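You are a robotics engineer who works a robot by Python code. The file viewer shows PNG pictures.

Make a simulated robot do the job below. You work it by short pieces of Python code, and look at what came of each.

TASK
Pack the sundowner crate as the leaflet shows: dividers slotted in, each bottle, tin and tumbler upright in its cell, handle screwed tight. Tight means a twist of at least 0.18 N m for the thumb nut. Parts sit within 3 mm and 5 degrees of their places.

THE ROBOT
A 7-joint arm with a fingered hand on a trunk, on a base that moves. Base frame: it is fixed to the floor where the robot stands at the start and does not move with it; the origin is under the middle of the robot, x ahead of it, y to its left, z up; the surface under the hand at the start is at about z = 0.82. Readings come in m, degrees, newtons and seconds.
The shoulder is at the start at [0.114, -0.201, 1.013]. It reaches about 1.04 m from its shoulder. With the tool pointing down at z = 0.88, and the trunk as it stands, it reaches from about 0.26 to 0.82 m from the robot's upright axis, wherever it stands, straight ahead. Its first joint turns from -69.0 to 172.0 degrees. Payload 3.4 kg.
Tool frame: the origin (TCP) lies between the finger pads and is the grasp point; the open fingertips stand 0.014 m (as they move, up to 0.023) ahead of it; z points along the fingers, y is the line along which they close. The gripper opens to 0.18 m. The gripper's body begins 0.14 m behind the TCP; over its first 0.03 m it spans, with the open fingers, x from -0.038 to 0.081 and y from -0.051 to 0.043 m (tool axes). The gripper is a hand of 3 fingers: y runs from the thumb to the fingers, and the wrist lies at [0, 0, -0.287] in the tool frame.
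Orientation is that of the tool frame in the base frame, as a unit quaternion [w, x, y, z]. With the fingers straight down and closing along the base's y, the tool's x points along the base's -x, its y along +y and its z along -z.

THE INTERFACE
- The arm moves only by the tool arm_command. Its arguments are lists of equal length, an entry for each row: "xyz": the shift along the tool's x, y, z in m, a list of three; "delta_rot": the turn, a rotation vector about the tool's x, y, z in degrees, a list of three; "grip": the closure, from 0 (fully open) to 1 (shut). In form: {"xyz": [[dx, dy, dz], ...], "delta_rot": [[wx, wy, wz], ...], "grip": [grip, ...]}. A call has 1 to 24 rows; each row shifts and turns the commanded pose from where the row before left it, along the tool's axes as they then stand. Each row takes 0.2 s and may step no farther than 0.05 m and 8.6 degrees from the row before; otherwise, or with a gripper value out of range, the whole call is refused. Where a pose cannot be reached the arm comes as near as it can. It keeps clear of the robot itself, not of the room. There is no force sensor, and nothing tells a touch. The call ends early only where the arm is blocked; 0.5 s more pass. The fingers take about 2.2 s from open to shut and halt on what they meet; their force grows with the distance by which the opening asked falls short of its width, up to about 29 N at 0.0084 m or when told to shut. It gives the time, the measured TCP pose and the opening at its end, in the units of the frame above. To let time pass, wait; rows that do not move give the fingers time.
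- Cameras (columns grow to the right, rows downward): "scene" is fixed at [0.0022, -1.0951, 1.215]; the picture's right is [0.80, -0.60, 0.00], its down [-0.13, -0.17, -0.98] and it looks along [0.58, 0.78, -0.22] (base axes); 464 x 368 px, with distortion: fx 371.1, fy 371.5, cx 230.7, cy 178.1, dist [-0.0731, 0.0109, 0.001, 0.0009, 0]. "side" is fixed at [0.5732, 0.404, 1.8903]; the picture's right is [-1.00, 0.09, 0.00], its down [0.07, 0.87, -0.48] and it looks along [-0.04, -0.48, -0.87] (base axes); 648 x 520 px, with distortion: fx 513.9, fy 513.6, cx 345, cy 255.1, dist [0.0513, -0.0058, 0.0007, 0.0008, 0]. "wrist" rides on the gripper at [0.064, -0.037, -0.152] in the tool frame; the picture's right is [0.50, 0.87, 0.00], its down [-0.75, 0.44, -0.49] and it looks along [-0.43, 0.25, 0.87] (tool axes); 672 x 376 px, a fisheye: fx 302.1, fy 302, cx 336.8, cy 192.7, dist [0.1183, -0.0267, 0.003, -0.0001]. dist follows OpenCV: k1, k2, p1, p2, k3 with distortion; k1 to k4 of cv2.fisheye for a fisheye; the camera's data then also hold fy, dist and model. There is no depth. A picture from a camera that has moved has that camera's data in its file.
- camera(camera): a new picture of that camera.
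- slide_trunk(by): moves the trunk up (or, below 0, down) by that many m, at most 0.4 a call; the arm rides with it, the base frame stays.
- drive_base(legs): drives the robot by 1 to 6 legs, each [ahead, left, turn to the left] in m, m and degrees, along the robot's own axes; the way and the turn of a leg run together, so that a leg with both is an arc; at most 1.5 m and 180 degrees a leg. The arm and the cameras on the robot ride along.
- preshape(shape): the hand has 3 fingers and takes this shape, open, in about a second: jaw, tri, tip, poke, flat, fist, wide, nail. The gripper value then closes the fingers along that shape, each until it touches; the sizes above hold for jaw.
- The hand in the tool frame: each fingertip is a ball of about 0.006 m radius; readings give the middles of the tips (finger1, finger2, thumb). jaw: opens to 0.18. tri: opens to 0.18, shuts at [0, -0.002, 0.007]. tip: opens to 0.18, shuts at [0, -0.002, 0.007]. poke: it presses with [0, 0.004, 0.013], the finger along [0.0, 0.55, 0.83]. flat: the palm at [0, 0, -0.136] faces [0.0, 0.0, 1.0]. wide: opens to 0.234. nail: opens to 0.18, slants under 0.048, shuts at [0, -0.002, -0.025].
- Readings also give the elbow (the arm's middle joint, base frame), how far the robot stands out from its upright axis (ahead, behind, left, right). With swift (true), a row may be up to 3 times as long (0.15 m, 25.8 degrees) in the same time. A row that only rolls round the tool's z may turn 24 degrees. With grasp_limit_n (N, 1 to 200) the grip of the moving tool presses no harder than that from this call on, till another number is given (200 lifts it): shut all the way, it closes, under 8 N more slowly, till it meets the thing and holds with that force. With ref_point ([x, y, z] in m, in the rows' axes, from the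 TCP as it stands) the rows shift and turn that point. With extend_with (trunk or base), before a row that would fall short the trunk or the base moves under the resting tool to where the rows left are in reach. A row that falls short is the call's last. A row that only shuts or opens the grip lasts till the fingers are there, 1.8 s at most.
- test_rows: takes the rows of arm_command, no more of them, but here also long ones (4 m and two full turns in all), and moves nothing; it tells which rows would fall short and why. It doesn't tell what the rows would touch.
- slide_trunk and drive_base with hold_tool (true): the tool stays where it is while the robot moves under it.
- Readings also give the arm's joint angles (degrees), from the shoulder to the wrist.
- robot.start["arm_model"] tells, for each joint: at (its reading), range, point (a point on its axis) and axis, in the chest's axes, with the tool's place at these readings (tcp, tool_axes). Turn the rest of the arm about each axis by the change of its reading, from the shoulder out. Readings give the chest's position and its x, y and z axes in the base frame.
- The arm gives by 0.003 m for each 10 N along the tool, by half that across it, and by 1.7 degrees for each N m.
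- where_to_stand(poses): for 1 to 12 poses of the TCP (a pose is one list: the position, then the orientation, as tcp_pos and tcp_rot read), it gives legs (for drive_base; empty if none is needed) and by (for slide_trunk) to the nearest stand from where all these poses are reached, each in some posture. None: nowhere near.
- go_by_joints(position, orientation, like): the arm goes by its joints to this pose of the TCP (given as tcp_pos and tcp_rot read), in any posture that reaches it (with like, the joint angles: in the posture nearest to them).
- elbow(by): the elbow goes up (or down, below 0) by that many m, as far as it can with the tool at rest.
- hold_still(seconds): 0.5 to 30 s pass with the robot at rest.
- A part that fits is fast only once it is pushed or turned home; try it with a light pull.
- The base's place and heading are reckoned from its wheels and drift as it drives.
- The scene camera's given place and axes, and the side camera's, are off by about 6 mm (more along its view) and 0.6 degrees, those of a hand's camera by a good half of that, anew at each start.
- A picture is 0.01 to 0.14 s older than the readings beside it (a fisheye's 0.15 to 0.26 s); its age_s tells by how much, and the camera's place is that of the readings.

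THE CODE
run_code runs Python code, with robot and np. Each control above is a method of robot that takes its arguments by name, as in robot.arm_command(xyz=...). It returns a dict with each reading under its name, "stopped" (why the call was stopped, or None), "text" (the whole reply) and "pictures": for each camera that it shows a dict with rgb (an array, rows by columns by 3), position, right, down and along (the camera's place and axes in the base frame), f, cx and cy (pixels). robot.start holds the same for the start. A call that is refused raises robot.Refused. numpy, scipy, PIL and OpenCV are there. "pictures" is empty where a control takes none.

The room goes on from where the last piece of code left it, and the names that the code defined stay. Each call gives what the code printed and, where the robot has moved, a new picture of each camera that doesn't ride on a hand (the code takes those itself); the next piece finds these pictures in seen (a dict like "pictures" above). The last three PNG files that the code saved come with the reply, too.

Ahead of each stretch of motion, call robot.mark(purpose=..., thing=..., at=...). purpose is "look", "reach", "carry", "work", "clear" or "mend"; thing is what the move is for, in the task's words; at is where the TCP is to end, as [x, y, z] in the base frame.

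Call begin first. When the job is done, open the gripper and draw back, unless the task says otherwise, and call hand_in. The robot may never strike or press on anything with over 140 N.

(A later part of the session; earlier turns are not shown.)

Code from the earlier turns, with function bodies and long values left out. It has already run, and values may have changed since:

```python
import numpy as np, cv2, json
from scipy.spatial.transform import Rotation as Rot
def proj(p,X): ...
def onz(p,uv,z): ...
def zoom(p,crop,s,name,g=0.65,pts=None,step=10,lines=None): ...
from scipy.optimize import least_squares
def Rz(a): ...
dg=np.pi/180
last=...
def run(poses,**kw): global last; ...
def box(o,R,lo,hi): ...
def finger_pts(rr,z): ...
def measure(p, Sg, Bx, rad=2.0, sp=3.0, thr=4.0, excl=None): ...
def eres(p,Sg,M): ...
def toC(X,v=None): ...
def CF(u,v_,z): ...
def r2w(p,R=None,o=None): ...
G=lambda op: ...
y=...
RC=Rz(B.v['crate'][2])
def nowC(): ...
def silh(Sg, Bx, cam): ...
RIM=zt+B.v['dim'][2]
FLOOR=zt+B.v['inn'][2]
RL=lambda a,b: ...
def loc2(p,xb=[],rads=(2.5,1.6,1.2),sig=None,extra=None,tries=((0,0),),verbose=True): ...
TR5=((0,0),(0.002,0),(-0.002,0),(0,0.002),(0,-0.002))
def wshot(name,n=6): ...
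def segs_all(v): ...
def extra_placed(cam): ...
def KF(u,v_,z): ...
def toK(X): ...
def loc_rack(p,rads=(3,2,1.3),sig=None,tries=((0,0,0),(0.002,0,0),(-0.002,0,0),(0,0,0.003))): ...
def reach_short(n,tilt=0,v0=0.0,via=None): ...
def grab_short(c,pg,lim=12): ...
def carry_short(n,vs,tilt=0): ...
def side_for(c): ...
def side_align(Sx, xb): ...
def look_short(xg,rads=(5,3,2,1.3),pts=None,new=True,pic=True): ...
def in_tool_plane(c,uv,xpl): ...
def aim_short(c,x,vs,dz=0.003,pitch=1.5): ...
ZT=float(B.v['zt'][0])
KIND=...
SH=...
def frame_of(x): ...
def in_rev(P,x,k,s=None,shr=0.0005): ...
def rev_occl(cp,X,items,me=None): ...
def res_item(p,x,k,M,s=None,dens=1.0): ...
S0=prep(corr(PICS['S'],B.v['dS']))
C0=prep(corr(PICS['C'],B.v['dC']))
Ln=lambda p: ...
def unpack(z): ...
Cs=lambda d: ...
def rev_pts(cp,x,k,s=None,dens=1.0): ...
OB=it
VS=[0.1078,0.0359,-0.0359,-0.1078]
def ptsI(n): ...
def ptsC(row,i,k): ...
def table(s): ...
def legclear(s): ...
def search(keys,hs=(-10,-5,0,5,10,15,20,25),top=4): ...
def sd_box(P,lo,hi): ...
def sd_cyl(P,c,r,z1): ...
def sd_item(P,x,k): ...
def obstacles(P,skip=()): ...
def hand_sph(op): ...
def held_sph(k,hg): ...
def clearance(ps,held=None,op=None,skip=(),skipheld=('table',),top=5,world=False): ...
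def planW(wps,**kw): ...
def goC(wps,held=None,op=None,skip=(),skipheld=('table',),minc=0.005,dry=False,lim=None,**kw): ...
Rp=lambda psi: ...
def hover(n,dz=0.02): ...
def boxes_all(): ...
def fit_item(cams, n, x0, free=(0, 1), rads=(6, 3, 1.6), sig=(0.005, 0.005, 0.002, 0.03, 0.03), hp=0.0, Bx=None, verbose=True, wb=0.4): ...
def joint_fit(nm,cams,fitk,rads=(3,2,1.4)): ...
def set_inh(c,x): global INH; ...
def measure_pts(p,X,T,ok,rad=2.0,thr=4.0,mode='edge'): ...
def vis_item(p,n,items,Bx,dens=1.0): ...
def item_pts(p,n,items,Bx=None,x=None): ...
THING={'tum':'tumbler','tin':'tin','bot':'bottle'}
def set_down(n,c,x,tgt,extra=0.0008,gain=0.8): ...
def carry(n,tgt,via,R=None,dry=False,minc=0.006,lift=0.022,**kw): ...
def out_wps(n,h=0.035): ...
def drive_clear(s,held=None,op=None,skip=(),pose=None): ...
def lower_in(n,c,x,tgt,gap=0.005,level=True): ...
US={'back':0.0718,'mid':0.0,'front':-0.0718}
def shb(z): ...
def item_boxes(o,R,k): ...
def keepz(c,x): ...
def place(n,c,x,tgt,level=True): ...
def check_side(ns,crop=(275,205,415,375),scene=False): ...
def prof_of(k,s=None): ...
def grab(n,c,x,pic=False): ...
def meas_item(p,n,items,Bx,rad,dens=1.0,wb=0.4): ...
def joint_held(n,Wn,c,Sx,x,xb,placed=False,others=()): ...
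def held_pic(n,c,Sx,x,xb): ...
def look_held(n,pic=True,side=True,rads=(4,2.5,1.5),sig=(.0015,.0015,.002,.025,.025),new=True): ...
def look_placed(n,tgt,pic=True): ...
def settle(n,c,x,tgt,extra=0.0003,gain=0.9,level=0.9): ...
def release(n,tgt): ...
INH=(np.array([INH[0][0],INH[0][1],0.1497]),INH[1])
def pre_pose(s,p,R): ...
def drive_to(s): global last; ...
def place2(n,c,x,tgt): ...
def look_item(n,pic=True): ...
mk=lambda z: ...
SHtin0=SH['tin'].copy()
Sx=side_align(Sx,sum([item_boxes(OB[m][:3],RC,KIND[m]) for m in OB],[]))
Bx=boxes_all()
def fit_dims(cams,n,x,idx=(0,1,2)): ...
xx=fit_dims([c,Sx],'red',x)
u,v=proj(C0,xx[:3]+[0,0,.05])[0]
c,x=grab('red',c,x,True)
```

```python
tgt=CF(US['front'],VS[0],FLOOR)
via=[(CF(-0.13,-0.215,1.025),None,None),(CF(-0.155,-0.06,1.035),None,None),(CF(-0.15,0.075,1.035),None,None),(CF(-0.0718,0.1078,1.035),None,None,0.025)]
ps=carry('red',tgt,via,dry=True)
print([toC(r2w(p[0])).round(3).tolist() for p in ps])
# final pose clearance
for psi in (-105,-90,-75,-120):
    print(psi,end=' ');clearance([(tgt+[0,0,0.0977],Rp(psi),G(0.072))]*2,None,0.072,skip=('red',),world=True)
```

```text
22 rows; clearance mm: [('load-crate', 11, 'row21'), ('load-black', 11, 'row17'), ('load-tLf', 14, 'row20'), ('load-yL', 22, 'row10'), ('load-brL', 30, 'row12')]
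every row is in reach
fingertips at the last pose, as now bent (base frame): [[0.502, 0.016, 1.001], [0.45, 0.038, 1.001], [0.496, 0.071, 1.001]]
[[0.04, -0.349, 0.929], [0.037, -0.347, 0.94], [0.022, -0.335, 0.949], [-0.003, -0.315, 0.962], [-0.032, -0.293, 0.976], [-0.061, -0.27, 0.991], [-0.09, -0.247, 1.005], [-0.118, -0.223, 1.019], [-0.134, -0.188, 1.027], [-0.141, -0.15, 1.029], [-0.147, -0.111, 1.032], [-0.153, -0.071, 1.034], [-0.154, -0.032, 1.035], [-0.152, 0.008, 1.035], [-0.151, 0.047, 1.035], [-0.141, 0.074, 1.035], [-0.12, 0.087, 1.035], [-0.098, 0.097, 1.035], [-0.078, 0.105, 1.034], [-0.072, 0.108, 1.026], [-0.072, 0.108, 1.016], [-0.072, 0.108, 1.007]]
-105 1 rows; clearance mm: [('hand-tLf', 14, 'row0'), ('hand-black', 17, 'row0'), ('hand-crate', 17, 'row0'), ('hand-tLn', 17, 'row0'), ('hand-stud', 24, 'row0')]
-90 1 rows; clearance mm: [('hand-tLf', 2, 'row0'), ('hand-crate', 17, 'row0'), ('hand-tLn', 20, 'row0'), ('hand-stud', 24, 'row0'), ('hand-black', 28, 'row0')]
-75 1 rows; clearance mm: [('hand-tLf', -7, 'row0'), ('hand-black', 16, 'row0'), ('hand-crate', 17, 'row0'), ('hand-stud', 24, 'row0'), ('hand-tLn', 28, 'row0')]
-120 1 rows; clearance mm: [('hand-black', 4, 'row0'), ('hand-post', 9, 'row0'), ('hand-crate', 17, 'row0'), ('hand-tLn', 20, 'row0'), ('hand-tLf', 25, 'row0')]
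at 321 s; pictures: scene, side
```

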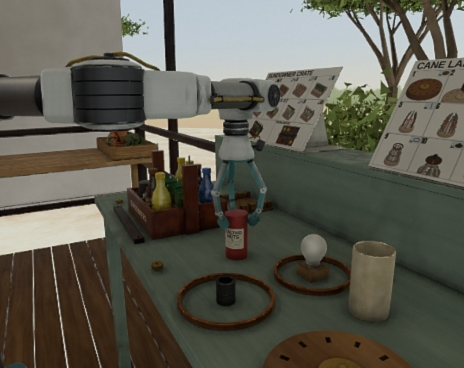

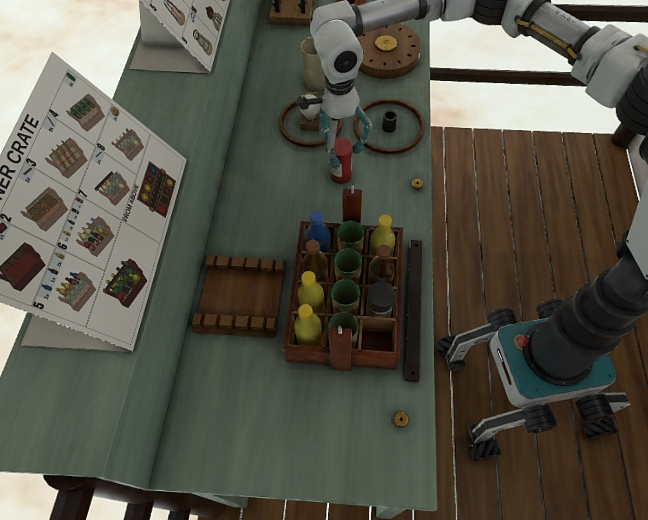

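```python
via=[(CF(-0.13,-0.22,1.03),None,None),(CF(-0.158,-0.06,1.045),None,None),(CF(-0.145,0.08,1.048),None,None),(CF(-0.0718,0.1078,1.045),None,None,0.025)]
carry('red',tgt,via)
c,x=look_held('red');print('to go mm',(RC.T@(tgt-x[:3])*1e3).round(1))
```

```text
23 rows; clearance mm: [('load-crate', 11, 'row22'), ('load-tLf', 14, 'row20'), ('load-black', 16, 'row18'), ('load-yL', 27, 'row10'), ('load-brL', 34, 'row13')]
t 325.8 tcp [0.4822, 0.0418, 1.008] err mm [-1.8 -2.3  0.6] deg [-0.02 -0.11  0.27] open 0.0517 q [98.0, 18.6, -88.4, 75.3, -86.2, 94.6, -3.0] stopped None
loc n 440 score 268 rms 0.41 e(crate) mm [ 3.   1.2 -0.2] deg [-0.32 -0.15 -0.19]
red [(127, np.float64(0.37))] base [-0.0695  0.107   0.9105] axis [-1.53 -0.76]
side nudge mm [0.  0.1] 0.08 246
joint: e [3.  1.  0.2] [-0.17 -0.08 -0.13] base [-0.0704  0.1071  0.9117] axis [-0.67 -0.85] rms [0.43, 0.36, 0.5] n 437 130 68
tcp [-0.0711  0.1064  1.0086] in hand [ 0.3 -1.1 96.9] was [-0.6 -0.1 97.7] height if free 1.6
to go mm [ -1.4   0.7 -80.6]
at 326 s; pictures: scene, side, a.png
```

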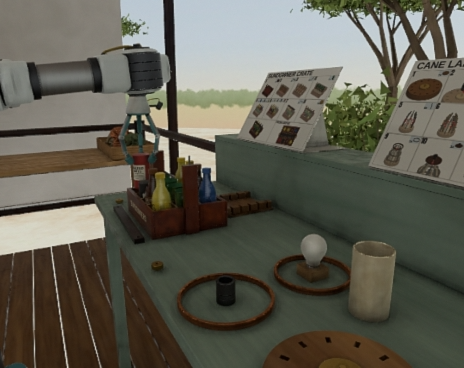

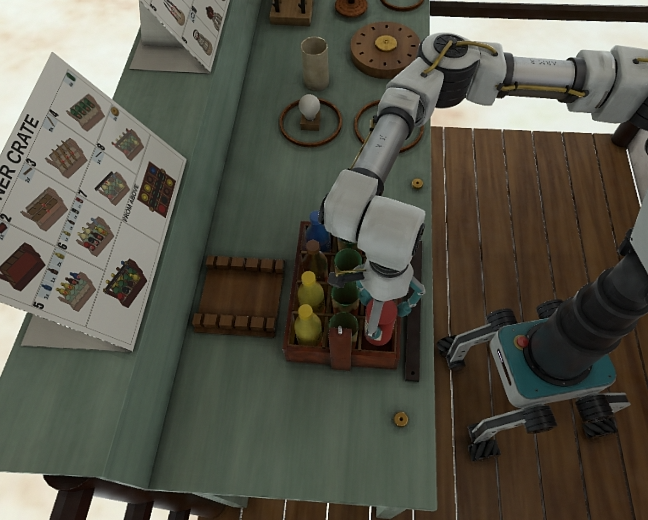

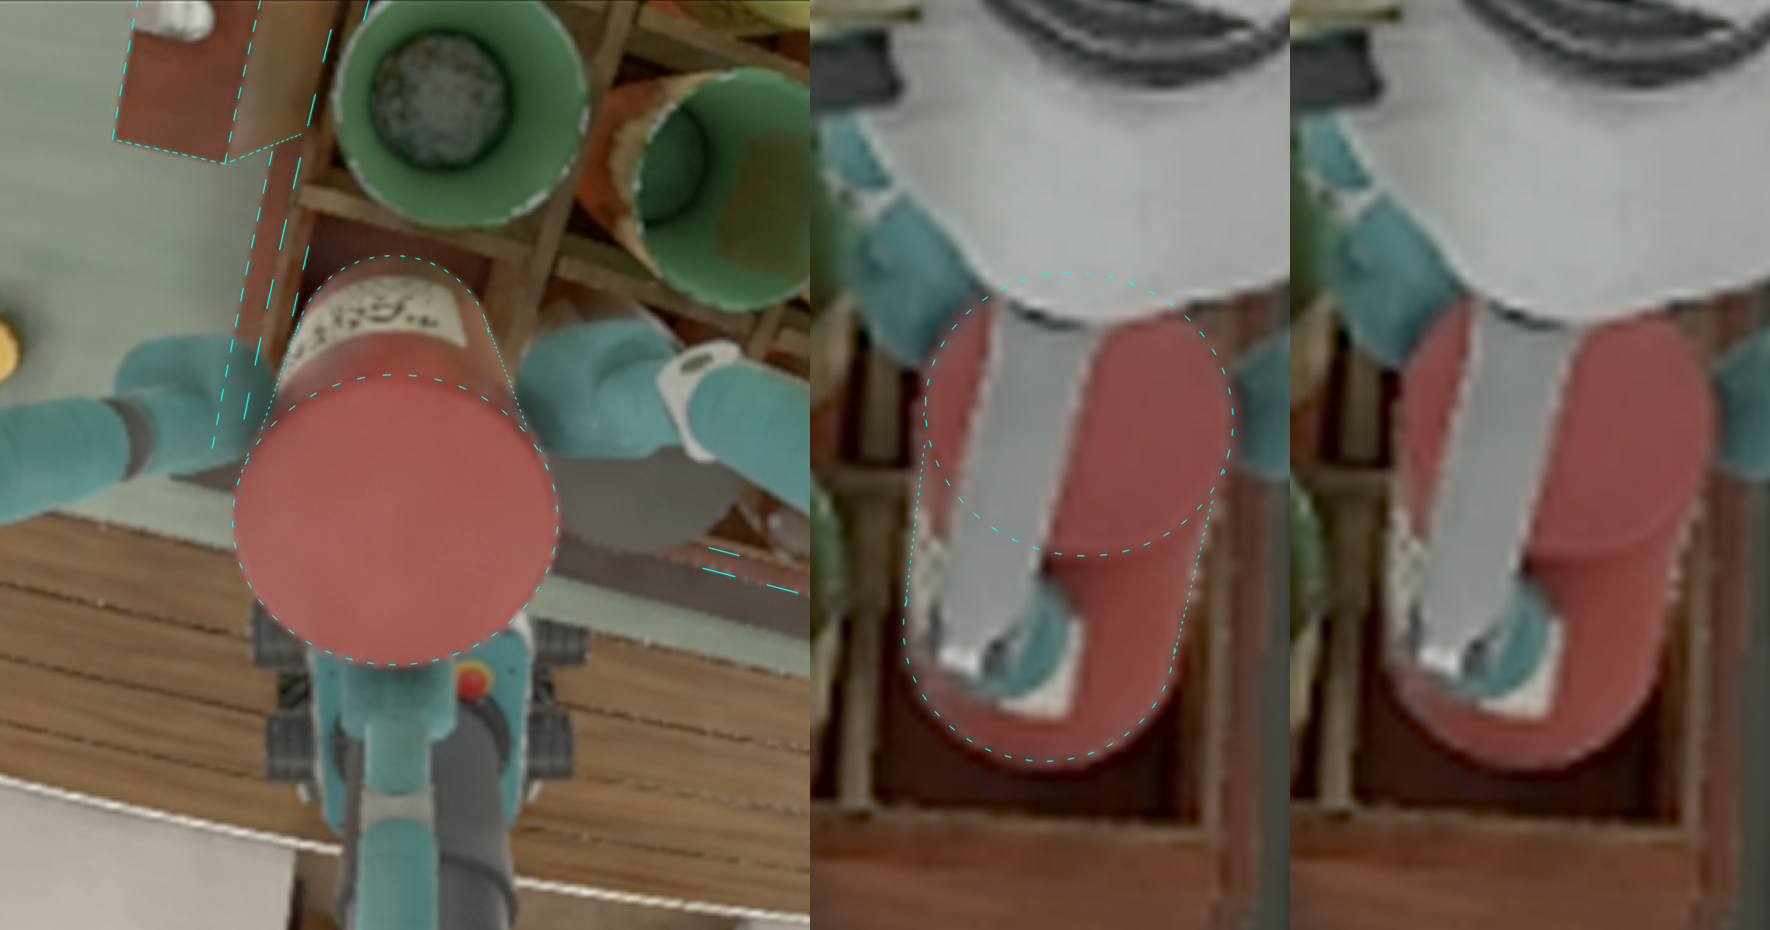

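```python
c,x=place2('red',c,x,tgt)
```

```text
6 rows; clearance mm: [('hand-tLf', 17, 'row5'), ('hand-black', 18, 'row5'), ('hand-crate', 21, 'row5')]
t 327.6 tcp [0.4807, 0.0417, 0.9338] err mm [-2.  -3.3  0.7] deg [-0.02 -0.11  0.27] open 0.0517 q [92.4, 18.9, -91.0, 76.4, -90.2, 89.1, -2.4] stopped None
loc n 340 score 194 rms 0.45 e(crate) mm [ 2.4  1.5 -0.9] deg [ 0.14 -0.04 -0.23]
red [(124, np.float64(0.4))] base [-0.0697  0.1075  0.836 ] axis [-2.02 -1.34]
side nudge mm [-0.   0.2] 0.01 251
joint: e [ 2.2  1.6 -0.9] [ 0.02  0.12 -0.12] base [-0.0713  0.1072  0.8365] axis [-1.04 -1.07] rms [0.41, 0.47, 0.47] n 317 125 55
tcp [-0.0721  0.1064  0.9337] in hand [ 0.7 -1.1 97.2] was [ 0.3 -1.1 97.7] height if free 1.3
to go mm [-0.5  0.6 -4.9]
t 328.5 tcp [0.4829, 0.0441, 0.9308] err mm [-1.3 -2.9  2.1] deg [-0.4  -0.12  0.27] open 0.052 q [92.2, 17.6, -91.4, 74.1, -89.8, 89.9, -3.3] stopped None
loc n 373 score 218 rms 0.46 e(crate) mm [ 1.7  1.  -1.7] deg [-0.   -0.15 -0.11]
red [(108, np.float64(0.44))] base [-0.0697  0.1077  0.8316] axis [-1.85  0.24]
side nudge mm [0. 0.] 0.06 255
joint: e [ 1.5  0.9 -1.3] [ 0.02  0.05 -0.05] base [-0.0713  0.1075  0.8327] axis [-0.69  0.42] rms [0.43, 0.42, 0.41] n 349 118 52
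tcp [-0.0711  0.1089  0.9297] in hand [ 0.9 -0.9 97. ] was [ 0.7 -1.1 97.7] height if free 1.7
to go mm [-0.5  0.3 -1.6]
at 329 s; pictures: scene, side, a.png
```

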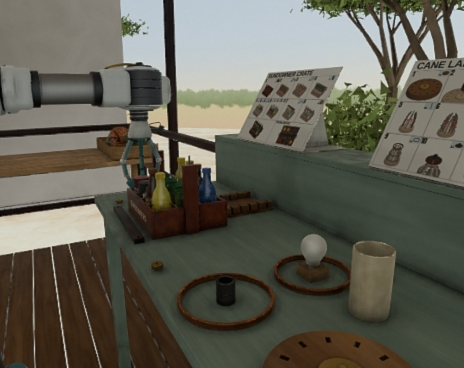

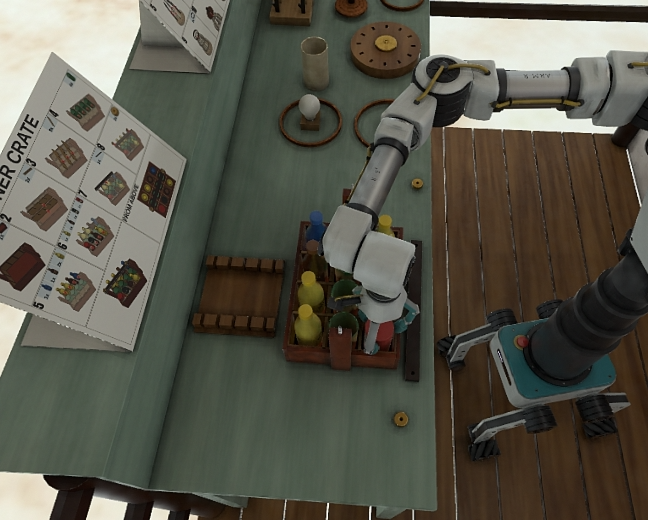

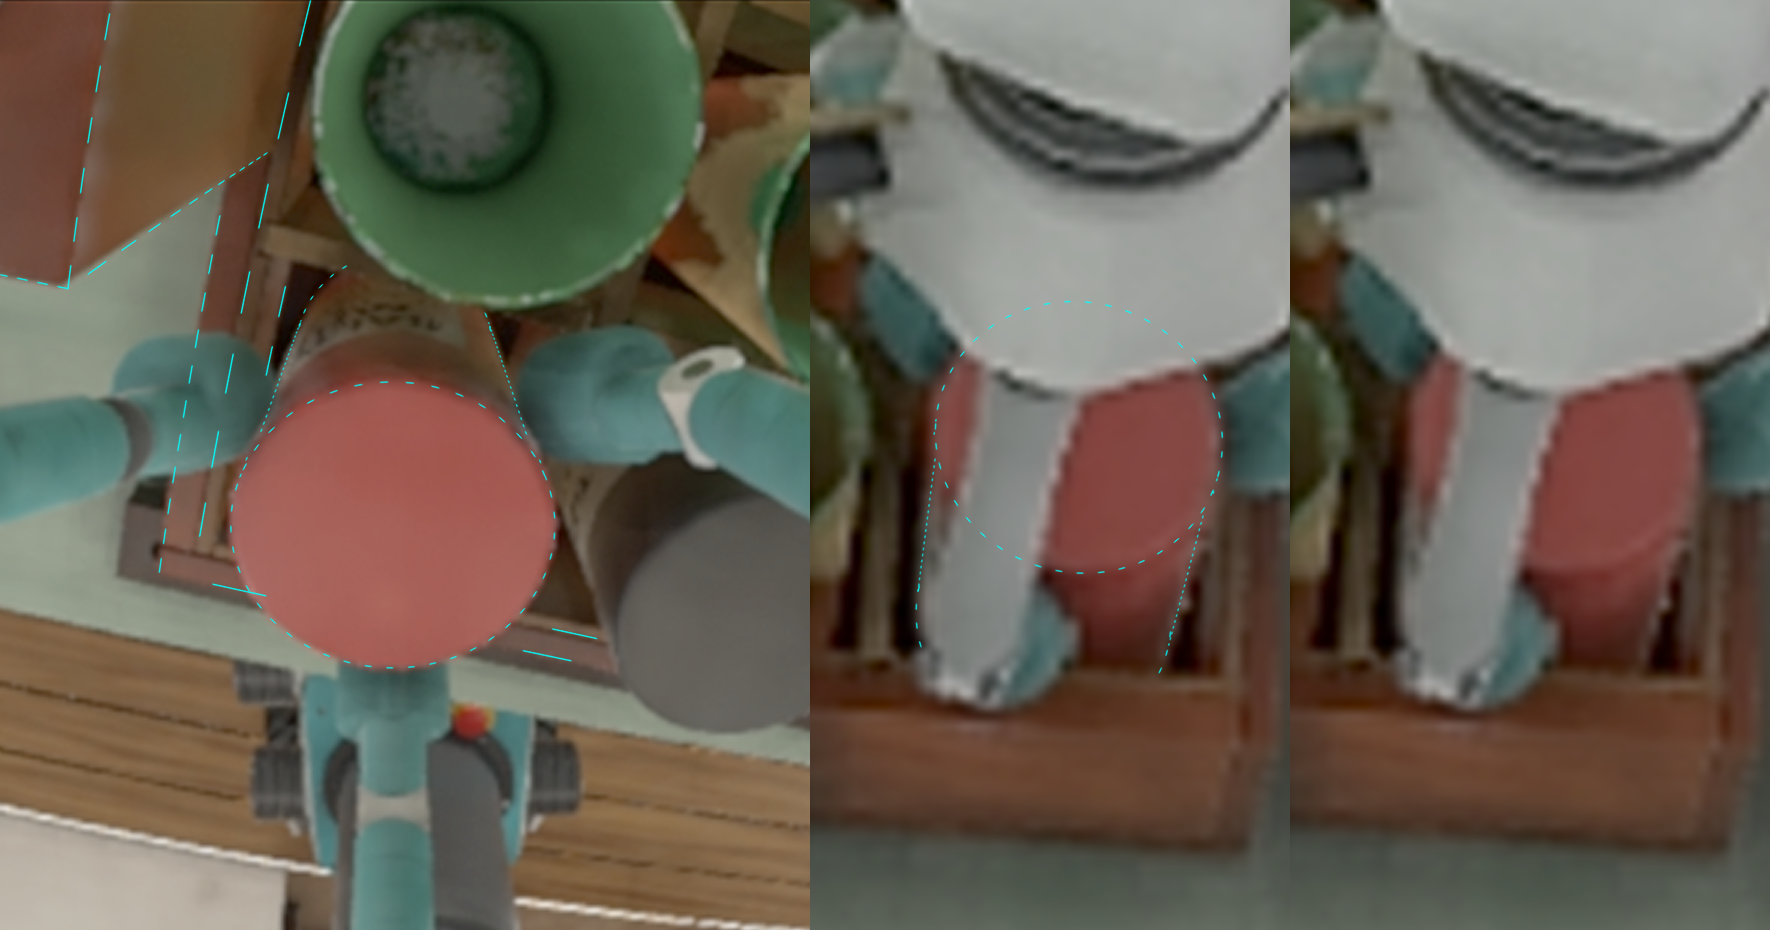

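```python
c,x=release('red',tgt)
```

```text
t 329.9 tcp [0.4834, 0.0455, 0.9289] err mm [-0.8 -1.5  0.2] deg [-0.4  -0.12  0.27] open 0.0721 q [92.1, 17.5, -91.4, 74.1, -89.9, 89.9, -3.3] stopped None
loc n 341 score 195 rms 0.45 e(crate) mm [ 2.   1.  -0.8] deg [ 0.02 -0.1  -0.08]
red [(150, np.float64(0.61))] base [-0.0704  0.1076  0.8311] axis [0. 0.]
side nudge mm [-0. -0.] 0.04 249
joint: e [ 1.8  1.  -0.7] [-0.    0.05 -0.  ] base [-0.0714  0.1075  0.8311] axis [0. 0.] rms [0.43, 0.51, 0.42] n 328 129 51
off centre mm [ 0.4 -0.3  0. ] tcp rel [-0.4  1.8 96.8]
at 330 s; pictures: scene, side, a.png
```

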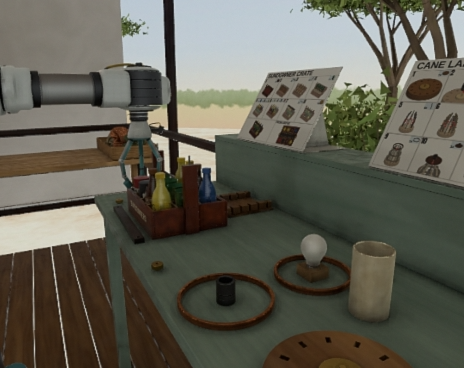

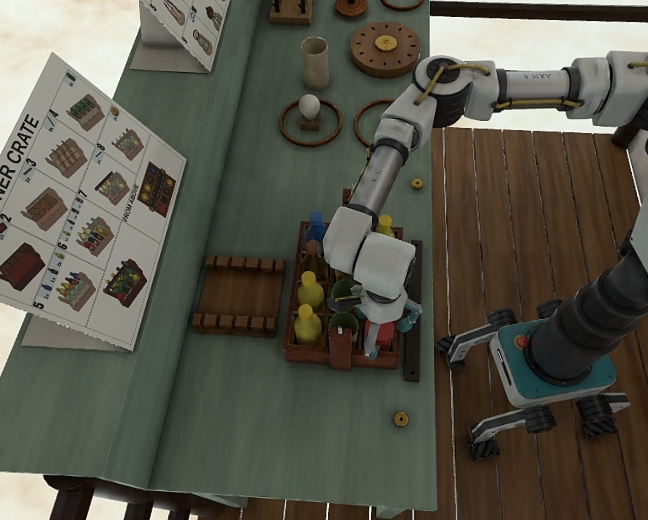

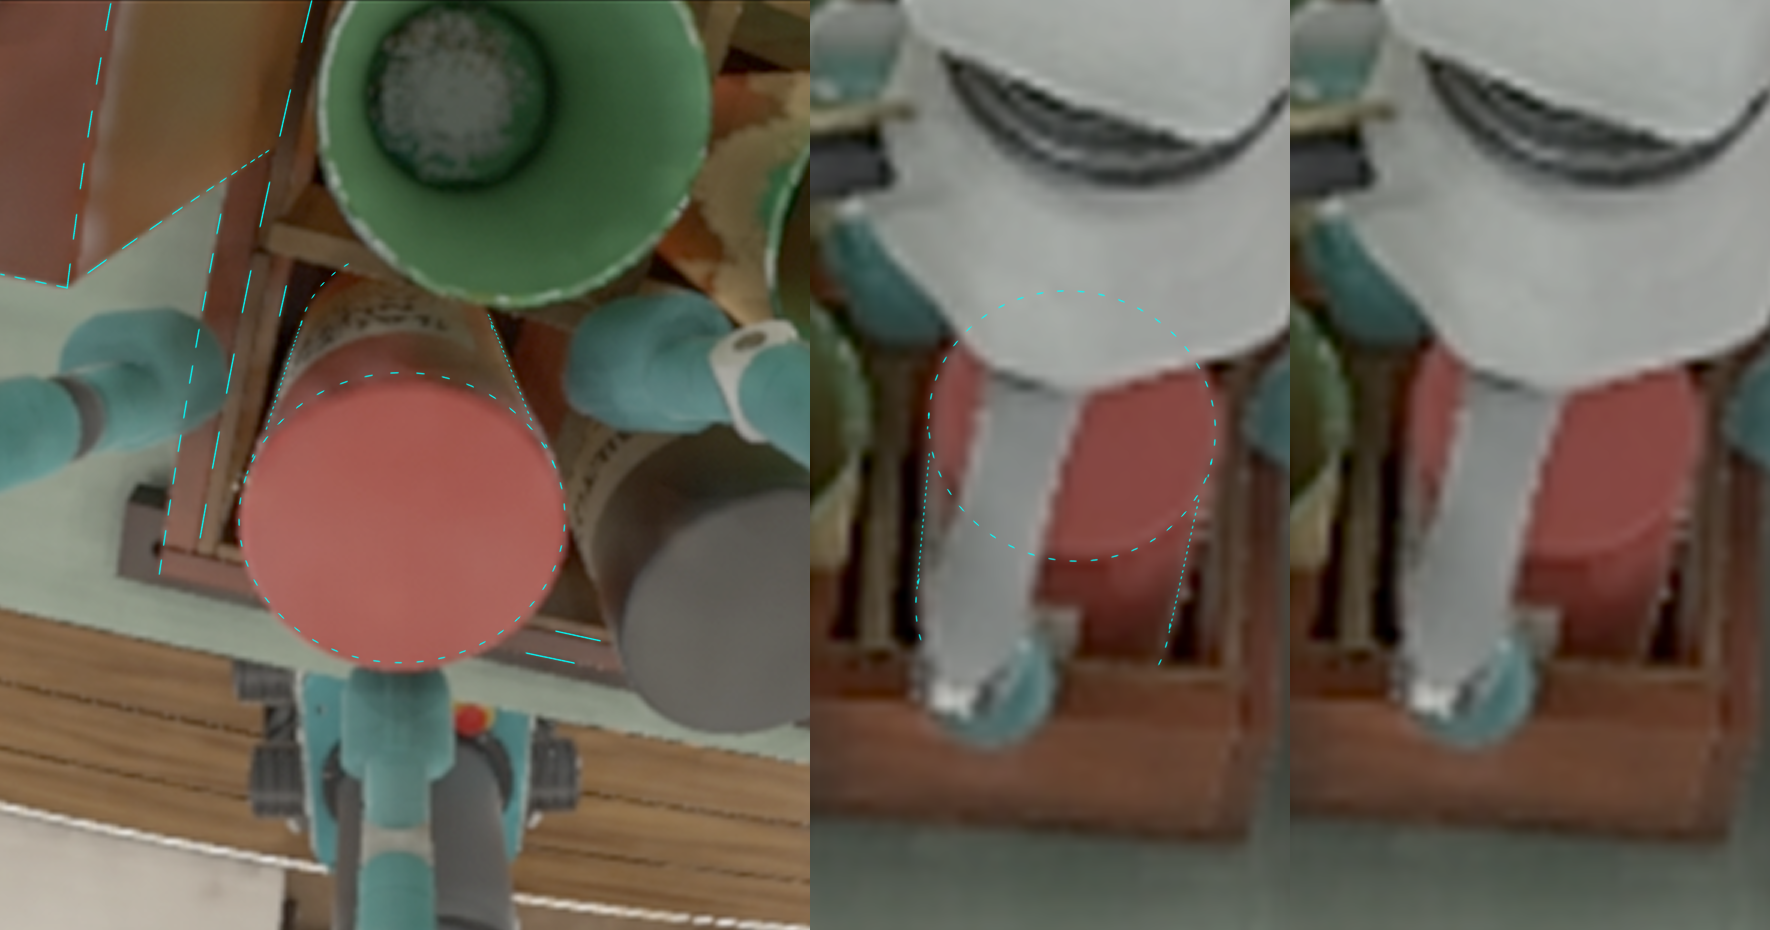

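```python
BAR=dict(o=CF(-0.1517,0.0076,ZT),R=RC@Rz(-0.93*dg),L=0.34,W=0.028,T=0.012,H=0.154)
def sd_bar(P,b=None):
    b=BAR if b is None else b
    return sd_box((P-b['o'])@b['R'],[-b['W']/2,-b['L']/2,0],[b['W']/2,b['L']/2,b['T']])
for rr in (0.096,0.09,0.085,0.08,0.07,0.06,0.05,0.04,0.027):
    op=2*rr-0.012;Sp=hand_sph(op);tu=-0.128-rr/2;P=CF(tu,0.0076,ZT+0.0143)+Sp[:,:3]@Rp(0).T
    print(rr,[np.round(f,4).tolist() for f in finger_pts(rr,0.007)][1:3],'wall',round((obstacles(P)['crate']-Sp[:,3]).min()*1e3,1),'bar',round((sd_bar(P)-Sp[:,3]).min()*1e3,1))
k_=nowC();print(k_)
wps=[(CF(k_[0],k_[1],0.972),None,None,0.014),(CF(-0.15,0.07,0.995),Rp(-65),G(0.085)),(CF(-0.19,0.02,0.985),Rp(-15),G(0.14)),(CF(-0.176,0.0076,0.925),Rp(-0.5),G(0.168),0.025)]
ps=goC(wps,dry=True,vstart=0.008,vend=0.006,w=8.0)
for p in ps:print(toC(r2w(p[0])).round(3),round(0.18*(1-p[2]),3))
```

```text
0.096 [[0.0859, -0.0778], [0.0972, -0.026]] wall 2.7 bar 1.8
0.09 [[0.0869, -0.0786], [0.0924, -0.0259]] wall 2.1 bar 1.9
0.085 [[0.0871, -0.0788], [0.0884, -0.0258]] wall 1.6 bar 2.0
0.08 [[0.0869, -0.0786], [0.0844, -0.0257]] wall 0.3 bar 2.1
0.07 [[0.0857, -0.0776], [0.0763, -0.0254]] wall -3.0 bar 2.2
0.06 [[0.0835, -0.0757], [0.0683, -0.0249]] wall -5.9 bar 2.4
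0.05 [[0.0805, -0.0734], [0.0602, -0.0244]] wall -8.6 bar 2.5
0.04 [[0.0766, -0.0707], [0.0521, -0.0237]] wall -10.9 bar 2.6
0.027 [[0.0705, -0.067], [0.0414, -0.0227]] wall -13.6 bar -3.7
[-0.0721  0.1107  0.9287]
18 rows; clearance mm: [('hand-red', 5, 'row1'), ('hand-tLf', 13, 'row0'), ('hand-crate', 17, 'row17'), ('hand-black', 19, 'row0'), ('hand-tLn', 20, 'row0')]
every row is in reach
fingertips at the last pose, as now bent (base frame): [[0.391, -0.009, 0.918], [0.38, -0.081, 0.919], [0.323, -0.034, 0.918]]
[-0.072  0.111  0.941] 0.072
[-0.072  0.111  0.954] 0.072
[-0.075  0.109  0.967] 0.072
[-0.085  0.104  0.975] 0.074
[-0.099  0.096  0.98 ] 0.077
[-0.114  0.089  0.984] 0.079
[-0.129  0.081  0.989] 0.082
[-0.143  0.072  0.991] 0.084
[-0.152  0.064  0.992] 0.09
[-0.159  0.057  0.992] 0.098
[-0.166  0.05   0.991] 0.107
[-0.172  0.043  0.99 ] 0.115
[-0.177  0.036  0.987] 0.123
[-0.181  0.029  0.984] 0.132
[-0.184  0.024  0.979] 0.14
[-0.184  0.014  0.958] 0.153
[-0.179  0.01   0.936] 0.163
[-0.176  0.008  0.925] 0.168
at 330 s; pictures: scene, side
```

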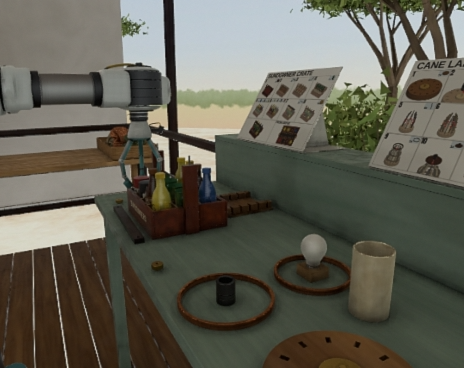

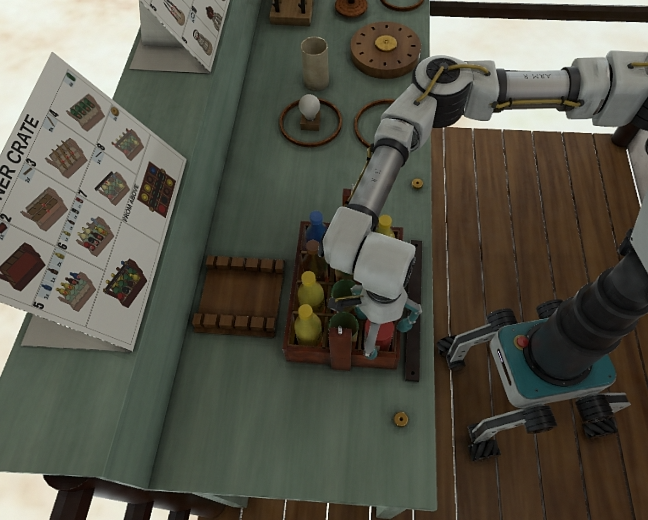

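```python
def Rv(deg):return Rot.from_rotvec(RC[:,1]*deg*dg).as_matrix()
def Ru(deg):return Rot.from_rotvec(RC[:,0]*deg*dg).as_matrix()
def fpose(uf,v,zt,rr,tilt=0,psi=-0.5):
    # TCP pose that puts the middle between the two finger tips at (uf,v,zt)
    R=Rv(-tilt)@Rp(psi);return CF(uf,v,zt)-R@np.array([0,rr/2,0.007]),R
p,R=fpose(-0.1295,0.0076,0.915,0.085,3)
robot.mark(purpose='clear',thing=THING['tin'],at=[float(a) for a in CF(k_[0],k_[1],0.972)])
wps=[(CF(k_[0],k_[1]-0.001,0.974),None,None,0.014),(CF(-0.15,0.07,0.995),Rp(-65),G(0.085)),(CF(-0.187,0.02,0.985),Rv(-2)@Rp(-15),G(0.135)),(p,R,G(0.158),0.025)]
ps=goC(wps,dry=True,vstart=0.008,vend=0.006,w=8.0)
robot.mark(purpose='reach',thing='handle bar',at=[float(a) for a in CF(-0.165,0.0076,0.8367)])
run(ps)
XB=sum([item_boxes(OB[m][:3],RC,KIND[m]) for m in OB],[])
Wn=wshot('W20');c=loc2(Wn,XB,tries=TR5,extra=extra_placed)
def bar_lines(b):
    W,L,T=b['W']/2,b['L']/2,b['T'];f=lambda *a:b['o']+b['R']@np.array(a,float);out=[]
    for z_ in (0,T):
        q=[f(-W,-L,z_),f(W,-L,z_),f(W,L,z_),f(-W,L,z_)];out+=[[q[i],q[(i+1)%4]] for i in range(4)]
    for s in(-1,1):
        a=np.linspace(0,2*np.pi,13);q=[f(0.004*np.cos(t),s*b['H']+0.004*np.sin(t),T) for t in a];out+=[[q[i],q[i+1]] for i in range(12)]
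    return out
zoom(c,(0,0,672,376),2.4,'a.png',step=0,lines=bar_lines(BAR));zoom(c,(0,0,672,376),2.4,'b.png',step=0)
print(toC(c['tcp']),c['tips'])
```

```text
18 rows; clearance mm: [('hand-red', 5, 'row0'), ('hand-tLf', 13, 'row0'), ('hand-crate', 14, 'row17'), ('hand-black', 19, 'row0'), ('hand-tLn', 20, 'row0')]
every row is in reach
fingertips at the last pose, as now bent (base frame): [[0.395, -0.009, 0.914], [0.384, -0.081, 0.914], [0.327, -0.034, 0.911]]
t 334.1 tcp [0.3681, -0.0404, 0.9201] err mm [-0.6 -2.1  0.3] deg [ 0.05 -0.09  0.29] open 0.1559 q [92.0, 35.0, -89.8, 108.9, -94.0, 90.0, -90.4] stopped None
loc n 253 score 147 rms 0.5 e(crate) mm [0.3 2.5 0.8] deg [ 0.05 -0.05 -0.29]
[-0.1724  0.0063  0.9202] [[ 0.0737  0.0428  0.0078]
 [-0.0733  0.043   0.0067]
 [ 0.0004 -0.0861  0.0063]]
at 334 s; pictures: scene, side, a.png, b.png
```

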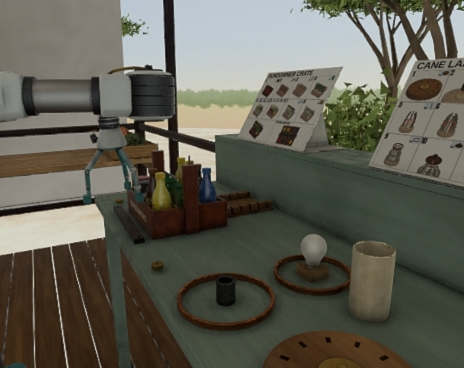

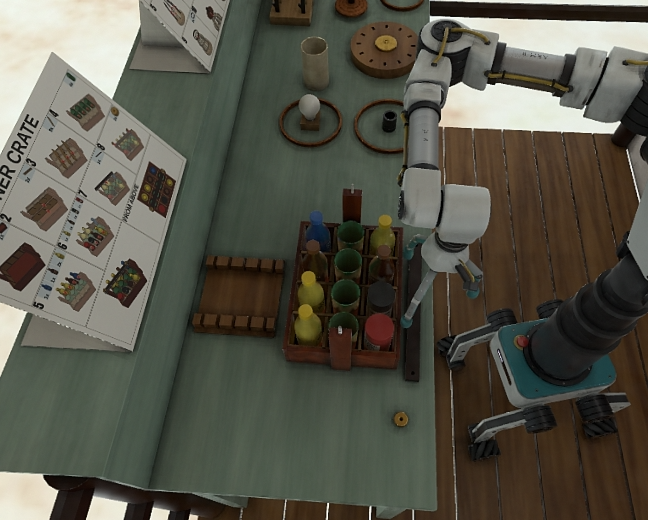

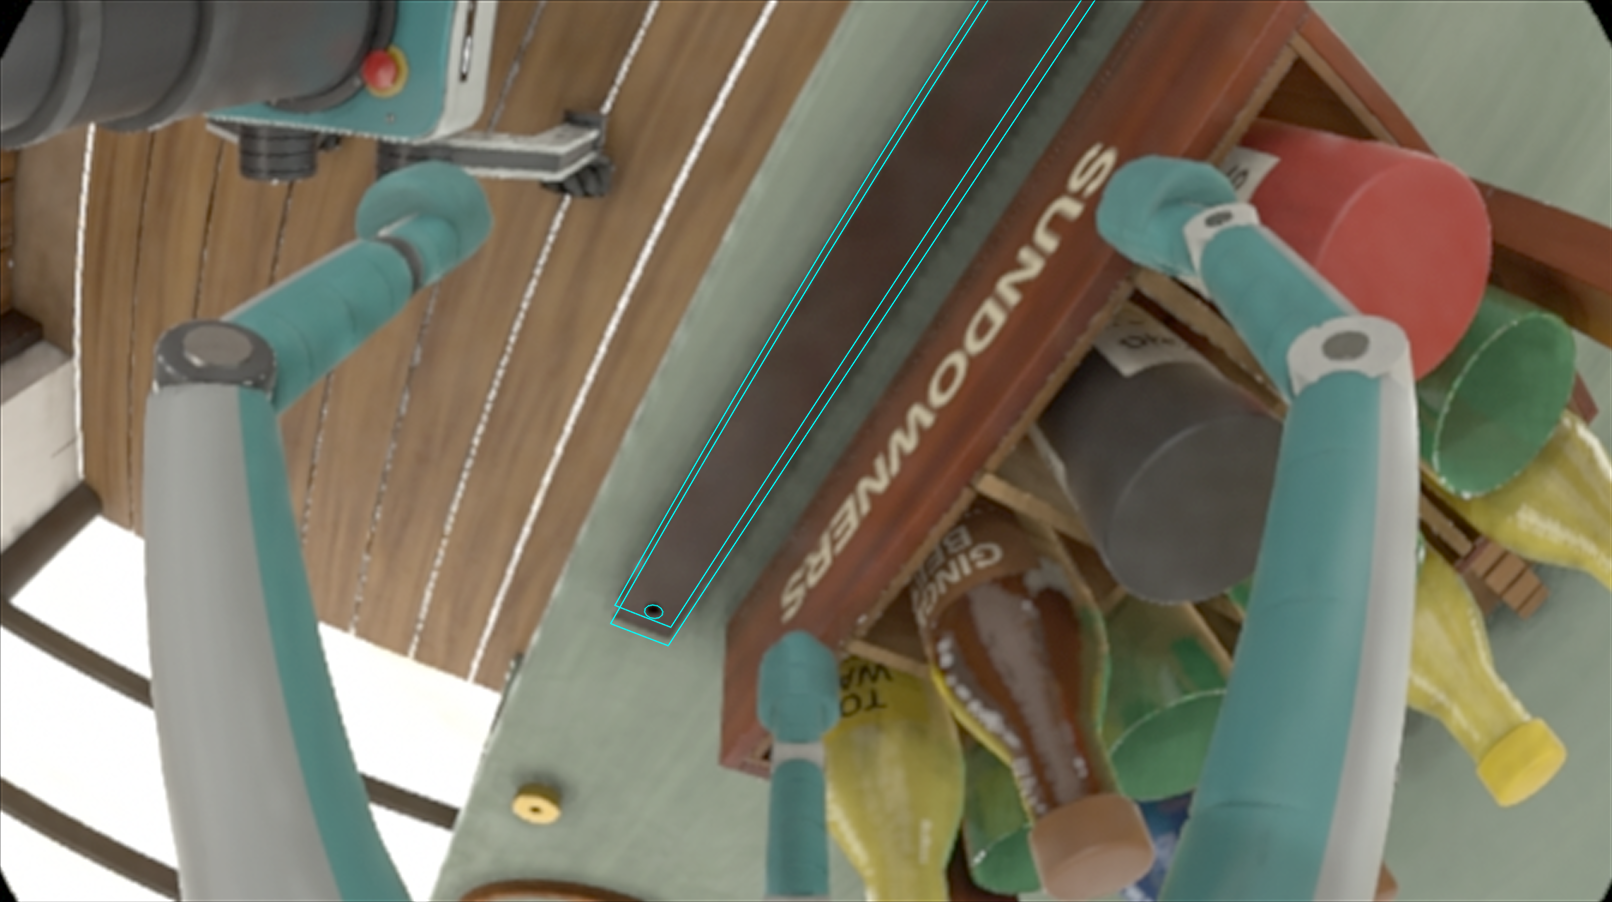

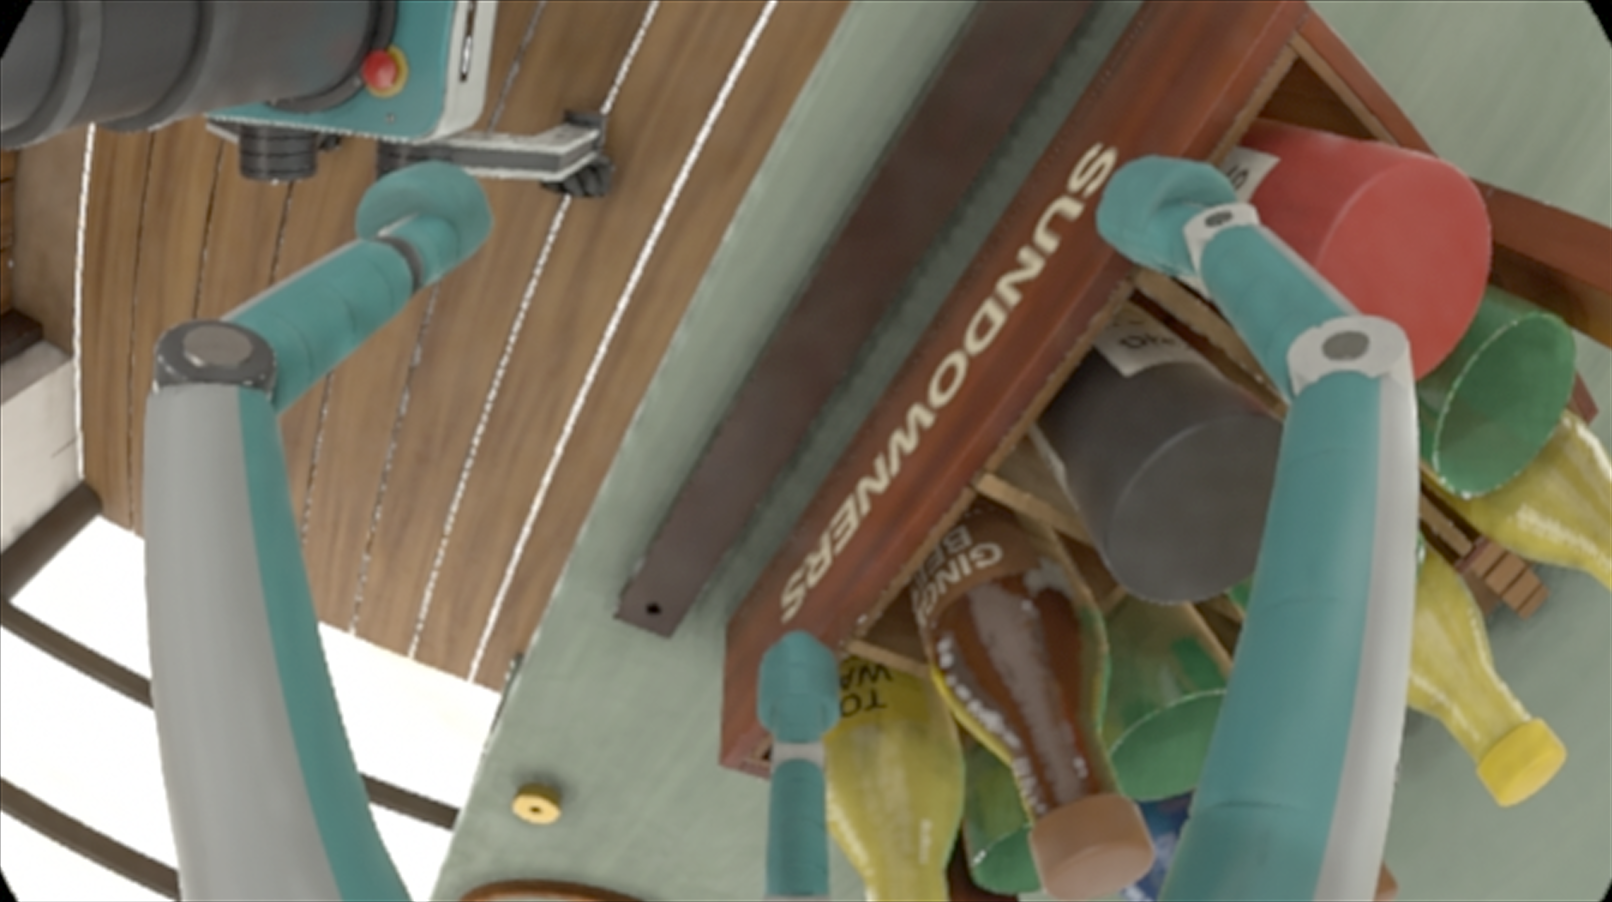

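```python
def bar_geo(b):
    W,L,T=b['W']/2,b['L']/2,b['T'];f=lambda *a:b['o']+b['R']@np.array(a,float);Sg=[];m=0.002
    for z_ in (0,T):
        for s in(1,-1):Sg+=[(f(s*W,-L+m,z_),f(s*W,L-m,z_),'e',None),(f(-W+m,s*L,z_),f(W-m,s*L,z_),'e',None)]
    return Sg,[box(b['o'],b['R'],[-W,-L,0],[W,L,T])]
def blob(p,X,rad=5,dark=True,pw=2):
    u,v=proj(p,X)[0]
    for it in range(4):
        ys,xs=np.mgrid[int(round(v))-rad-1:int(round(v))+rad+2,int(round(u))-rad-1:int(round(u))+rad+2];g=p['lab'][ys,xs].mean(-1);rr=np.hypot(xs-u,ys-v)
        bg=np.median(g[(rr>rad-1.5)&(rr<rad+.5)]);w_=np.clip((bg-g) if dark else (g-bg),0,None)*(rr<rad);w_=np.clip(w_-0.25*w_.max(),0,None)
        u,v=(w_*xs).sum()/w_.sum(),(w_*ys).sum()/w_.sum()
    return np.array([u,v])
def hole(b,s,z=None):return b['o']+b['R']@np.array([0,s*b['H'],b['T'] if z is None else z])
Sx=side_align(side_for(c),XB);Bc=boxes_all()+XB
hp=[(c,-1,blob(c,hole(BAR,-1),5)),(Sx,1,blob(Sx,hole(BAR,1),3)),(S0,1,blob(S0,hole(BAR,1),3)),(S0,-1,blob(S0,hole(BAR,-1),3))]
for p_,s,uv in hp:print(s,uv.round(2),(uv-proj(p_,hole(BAR,s))[0]).round(2),toC(onz(p_,*uv,ZT+0.012)).round(4))
mkb=lambda y:dict(o=CF(y[0],y[1],ZT),R=RC@Rz(y[2]),L=y[3],W=y[4],T=y[5],H=y[6])
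y0=np.array([-0.1517,0.0076,-0.93*dg,0.335,0.028,0.012,0.154]);y=y0.copy()
for rad in(3,2,1.3):
    Sg,Bx=bar_geo(mkb(y));D=[]
    for p_ in (c,Sx,S0,C0):
        ss=silh(Sg,Bx,p_['position']);idx=[i for i,s in enumerate(Sg) if any(s[0] is t[0] for t in ss)];D.append((p_,idx,measure(p_,ss,Bx+Bc,rad if p_ is c else min(rad,1.5),sp=2.0)))
    def f(y):
        b=mkb(y);Sg,_=bar_geo(b);return np.concatenate([eres(p_,[Sg[i] for i in idx],M)/(0.8 if p_ is not C0 else 2) for p_,idx,M in D]+[(proj(p_,hole(b,s))[0]-uv)/0.15 for p_,s,uv in hp]+[(y-y0)/[.01,.01,.1,.01,.005,.002,.003]])
    y=least_squares(f,y,x_scale=0.01,loss='soft_l1').x
    print(y.round(4),round(y[2]/dg,2),[(len(M),eres(p_,[bar_geo(mkb(y))[0][i] for i in idx],M).mean().round(2),eres(p_,[bar_geo(mkb(y))[0][i] for i in idx],M).std().round(2)) for p_,idx,M in D])
BAR=mkb(y)
zoom(c,(230,200,330,290),9,'a.png',step=0,lines=bar_lines(BAR));zoom(c,(230,200,330,290),9,'b.png',step=0)
zoom(c,(330,0,500,120),6,'c.png',step=0,lines=bar_lines(BAR)+[[CF(-0.1167,-0.15,ZT),CF(-0.1167,0.15,ZT)],[CF(-0.1167,-0.15,RIM),CF(-0.1167,0.15,RIM)]])
print('table edge',[toC(onz(c,u/2.4,v/2.4,ZT)).round(4) for u,v in[(850,5),(700,270),(590,510),(440,890)]])
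```

```text
side nudge mm [-0.1 -0.1] 0.04 436
Traceback (most recent call last):
  File "code193", line 16, in <module>
    for p_,s,uv in hp:print(s,uv.round(2),(uv-proj(p_,hole(BAR,s))[0]).round(2),toC(onz(p_,*uv,ZT+0.012)).round(4))
                                                                                    ~~~^^^^^^^^^^^^^^^^^
TypeError: onz() takes 3 positional arguments but 4 were given
at 334 s; pictures: none, as the robot has not moved
```

```python
for p_,s,uv in hp:print(s,uv.round(2),(uv-proj(p_,hole(BAR,s))[0]).round(2),toC(np.ravel(onz(p_,uv,ZT+0.012))).round(4))
mkb=lambda y:dict(o=CF(y[0],y[1],ZT),R=RC@Rz(y[2]),L=y[3],W=y[4],T=y[5],H=y[6])
y0=np.array([-0.1517,0.0076,-0.93*dg,0.335,0.028,0.012,0.154]);y=y0.copy()
for rad in(3,2,1.3):
    Sg,Bx=bar_geo(mkb(y));D=[]
    for p_ in (c,Sx,S0,C0):
        ss=silh(Sg,Bx,p_['position']);idx=[i for i,s in enumerate(Sg) if any(s[0] is t[0] for t in ss)];D.append((p_,idx,measure(p_,ss,Bx+Bc,rad if p_ is c else min(rad,1.5),sp=2.0)))
    def f(y):
        b=mkb(y);Sg,_=bar_geo(b);return np.concatenate([eres(p_,[Sg[i] for i in idx],M)/(0.8 if p_ is not C0 else 2) for p_,idx,M in D]+[(proj(p_,hole(b,s))[0]-uv)/0.15 for p_,s,uv in hp]+[(y-y0)/[.01,.01,.1,.01,.005,.002,.003]])
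    y=least_squares(f,y,x_scale=0.01,loss='soft_l1').x
    print(y.round(4),round(y[2]/dg,2),[(len(M),eres(p_,[bar_geo(mkb(y))[0][i] for i in idx],M).mean().round(2),eres(p_,[bar_geo(mkb(y))[0][i] for i in idx],M).std().round(2)) for p_,idx,M in D])
BAR=mkb(y)
zoom(c,(230,200,330,290),9,'a.png',step=0,lines=bar_lines(BAR));zoom(c,(230,200,330,290),9,'b.png',step=0)
zoom(c,(330,0,500,120),6,'c.png',step=0,lines=bar_lines(BAR)+[[CF(-0.1167,-0.15,ZT),CF(-0.1167,0.15,ZT)],[CF(-0.1167,-0.15,RIM),CF(-0.1167,0.15,RIM)]])
print('table edge',[toC(np.ravel(onz(c,np.array([u/2.4,v/2.4]),ZT))).round(4) for u,v in[(850,5),(700,270),(590,510),(440,890)]])
```

```text
-1 [271.88 253.35] [-0.01 -1.07] [-0.1548 -0.145   0.8344]
1 [412.34 372.56] [ 0.11 -0.1 ] [-0.1494  0.1613  0.8344]
1 [412.32 372.58] [-0.02 -0.01] [-0.1492  0.1616  0.8344]
-1 [415.84 244.85] [0.07 0.07] [-0.1544 -0.1462  0.8344]
[-0.152   0.0071 -0.0171  0.3365  0.0286  0.0098  0.1539] -0.98 [(268, np.float64(0.02), np.float64(0.4)), (83, np.float64(-0.03), np.float64(0.27)), (146, np.float64(-0.09), np.float64(0.32)), (45, np.float64(0.14), np.float64(0.37))]
[-0.1518  0.0066 -0.0176  0.3373  0.0289  0.0089  0.1542] -1.01 [(263, np.float64(0.05), np.float64(0.16)), (125, np.float64(-0.02), np.float64(0.3)), (215, np.float64(-0.05), np.float64(0.35)), (45, np.float64(0.14), np.float64(0.38))]
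[-0.1518  0.0066 -0.0177  0.3375  0.0289  0.0089  0.1542] -1.01 [(260, np.float64(0.06), np.float64(0.14)), (126, np.float64(-0.02), np.float64(0.29)), (215, np.float64(-0.05), np.float64(0.35)), (45, np.float64(0.14), np.float64(0.38))]
table edge [array([-0.1973,  0.0944,  0.8224]), array([-0.1988, -0.0052,  0.8224]), array([-0.1961, -0.1177,  0.8224]), array([-0.1869, -0.5067,  0.8224])]
at 334 s; pictures: a.png, b.png, c.png
```

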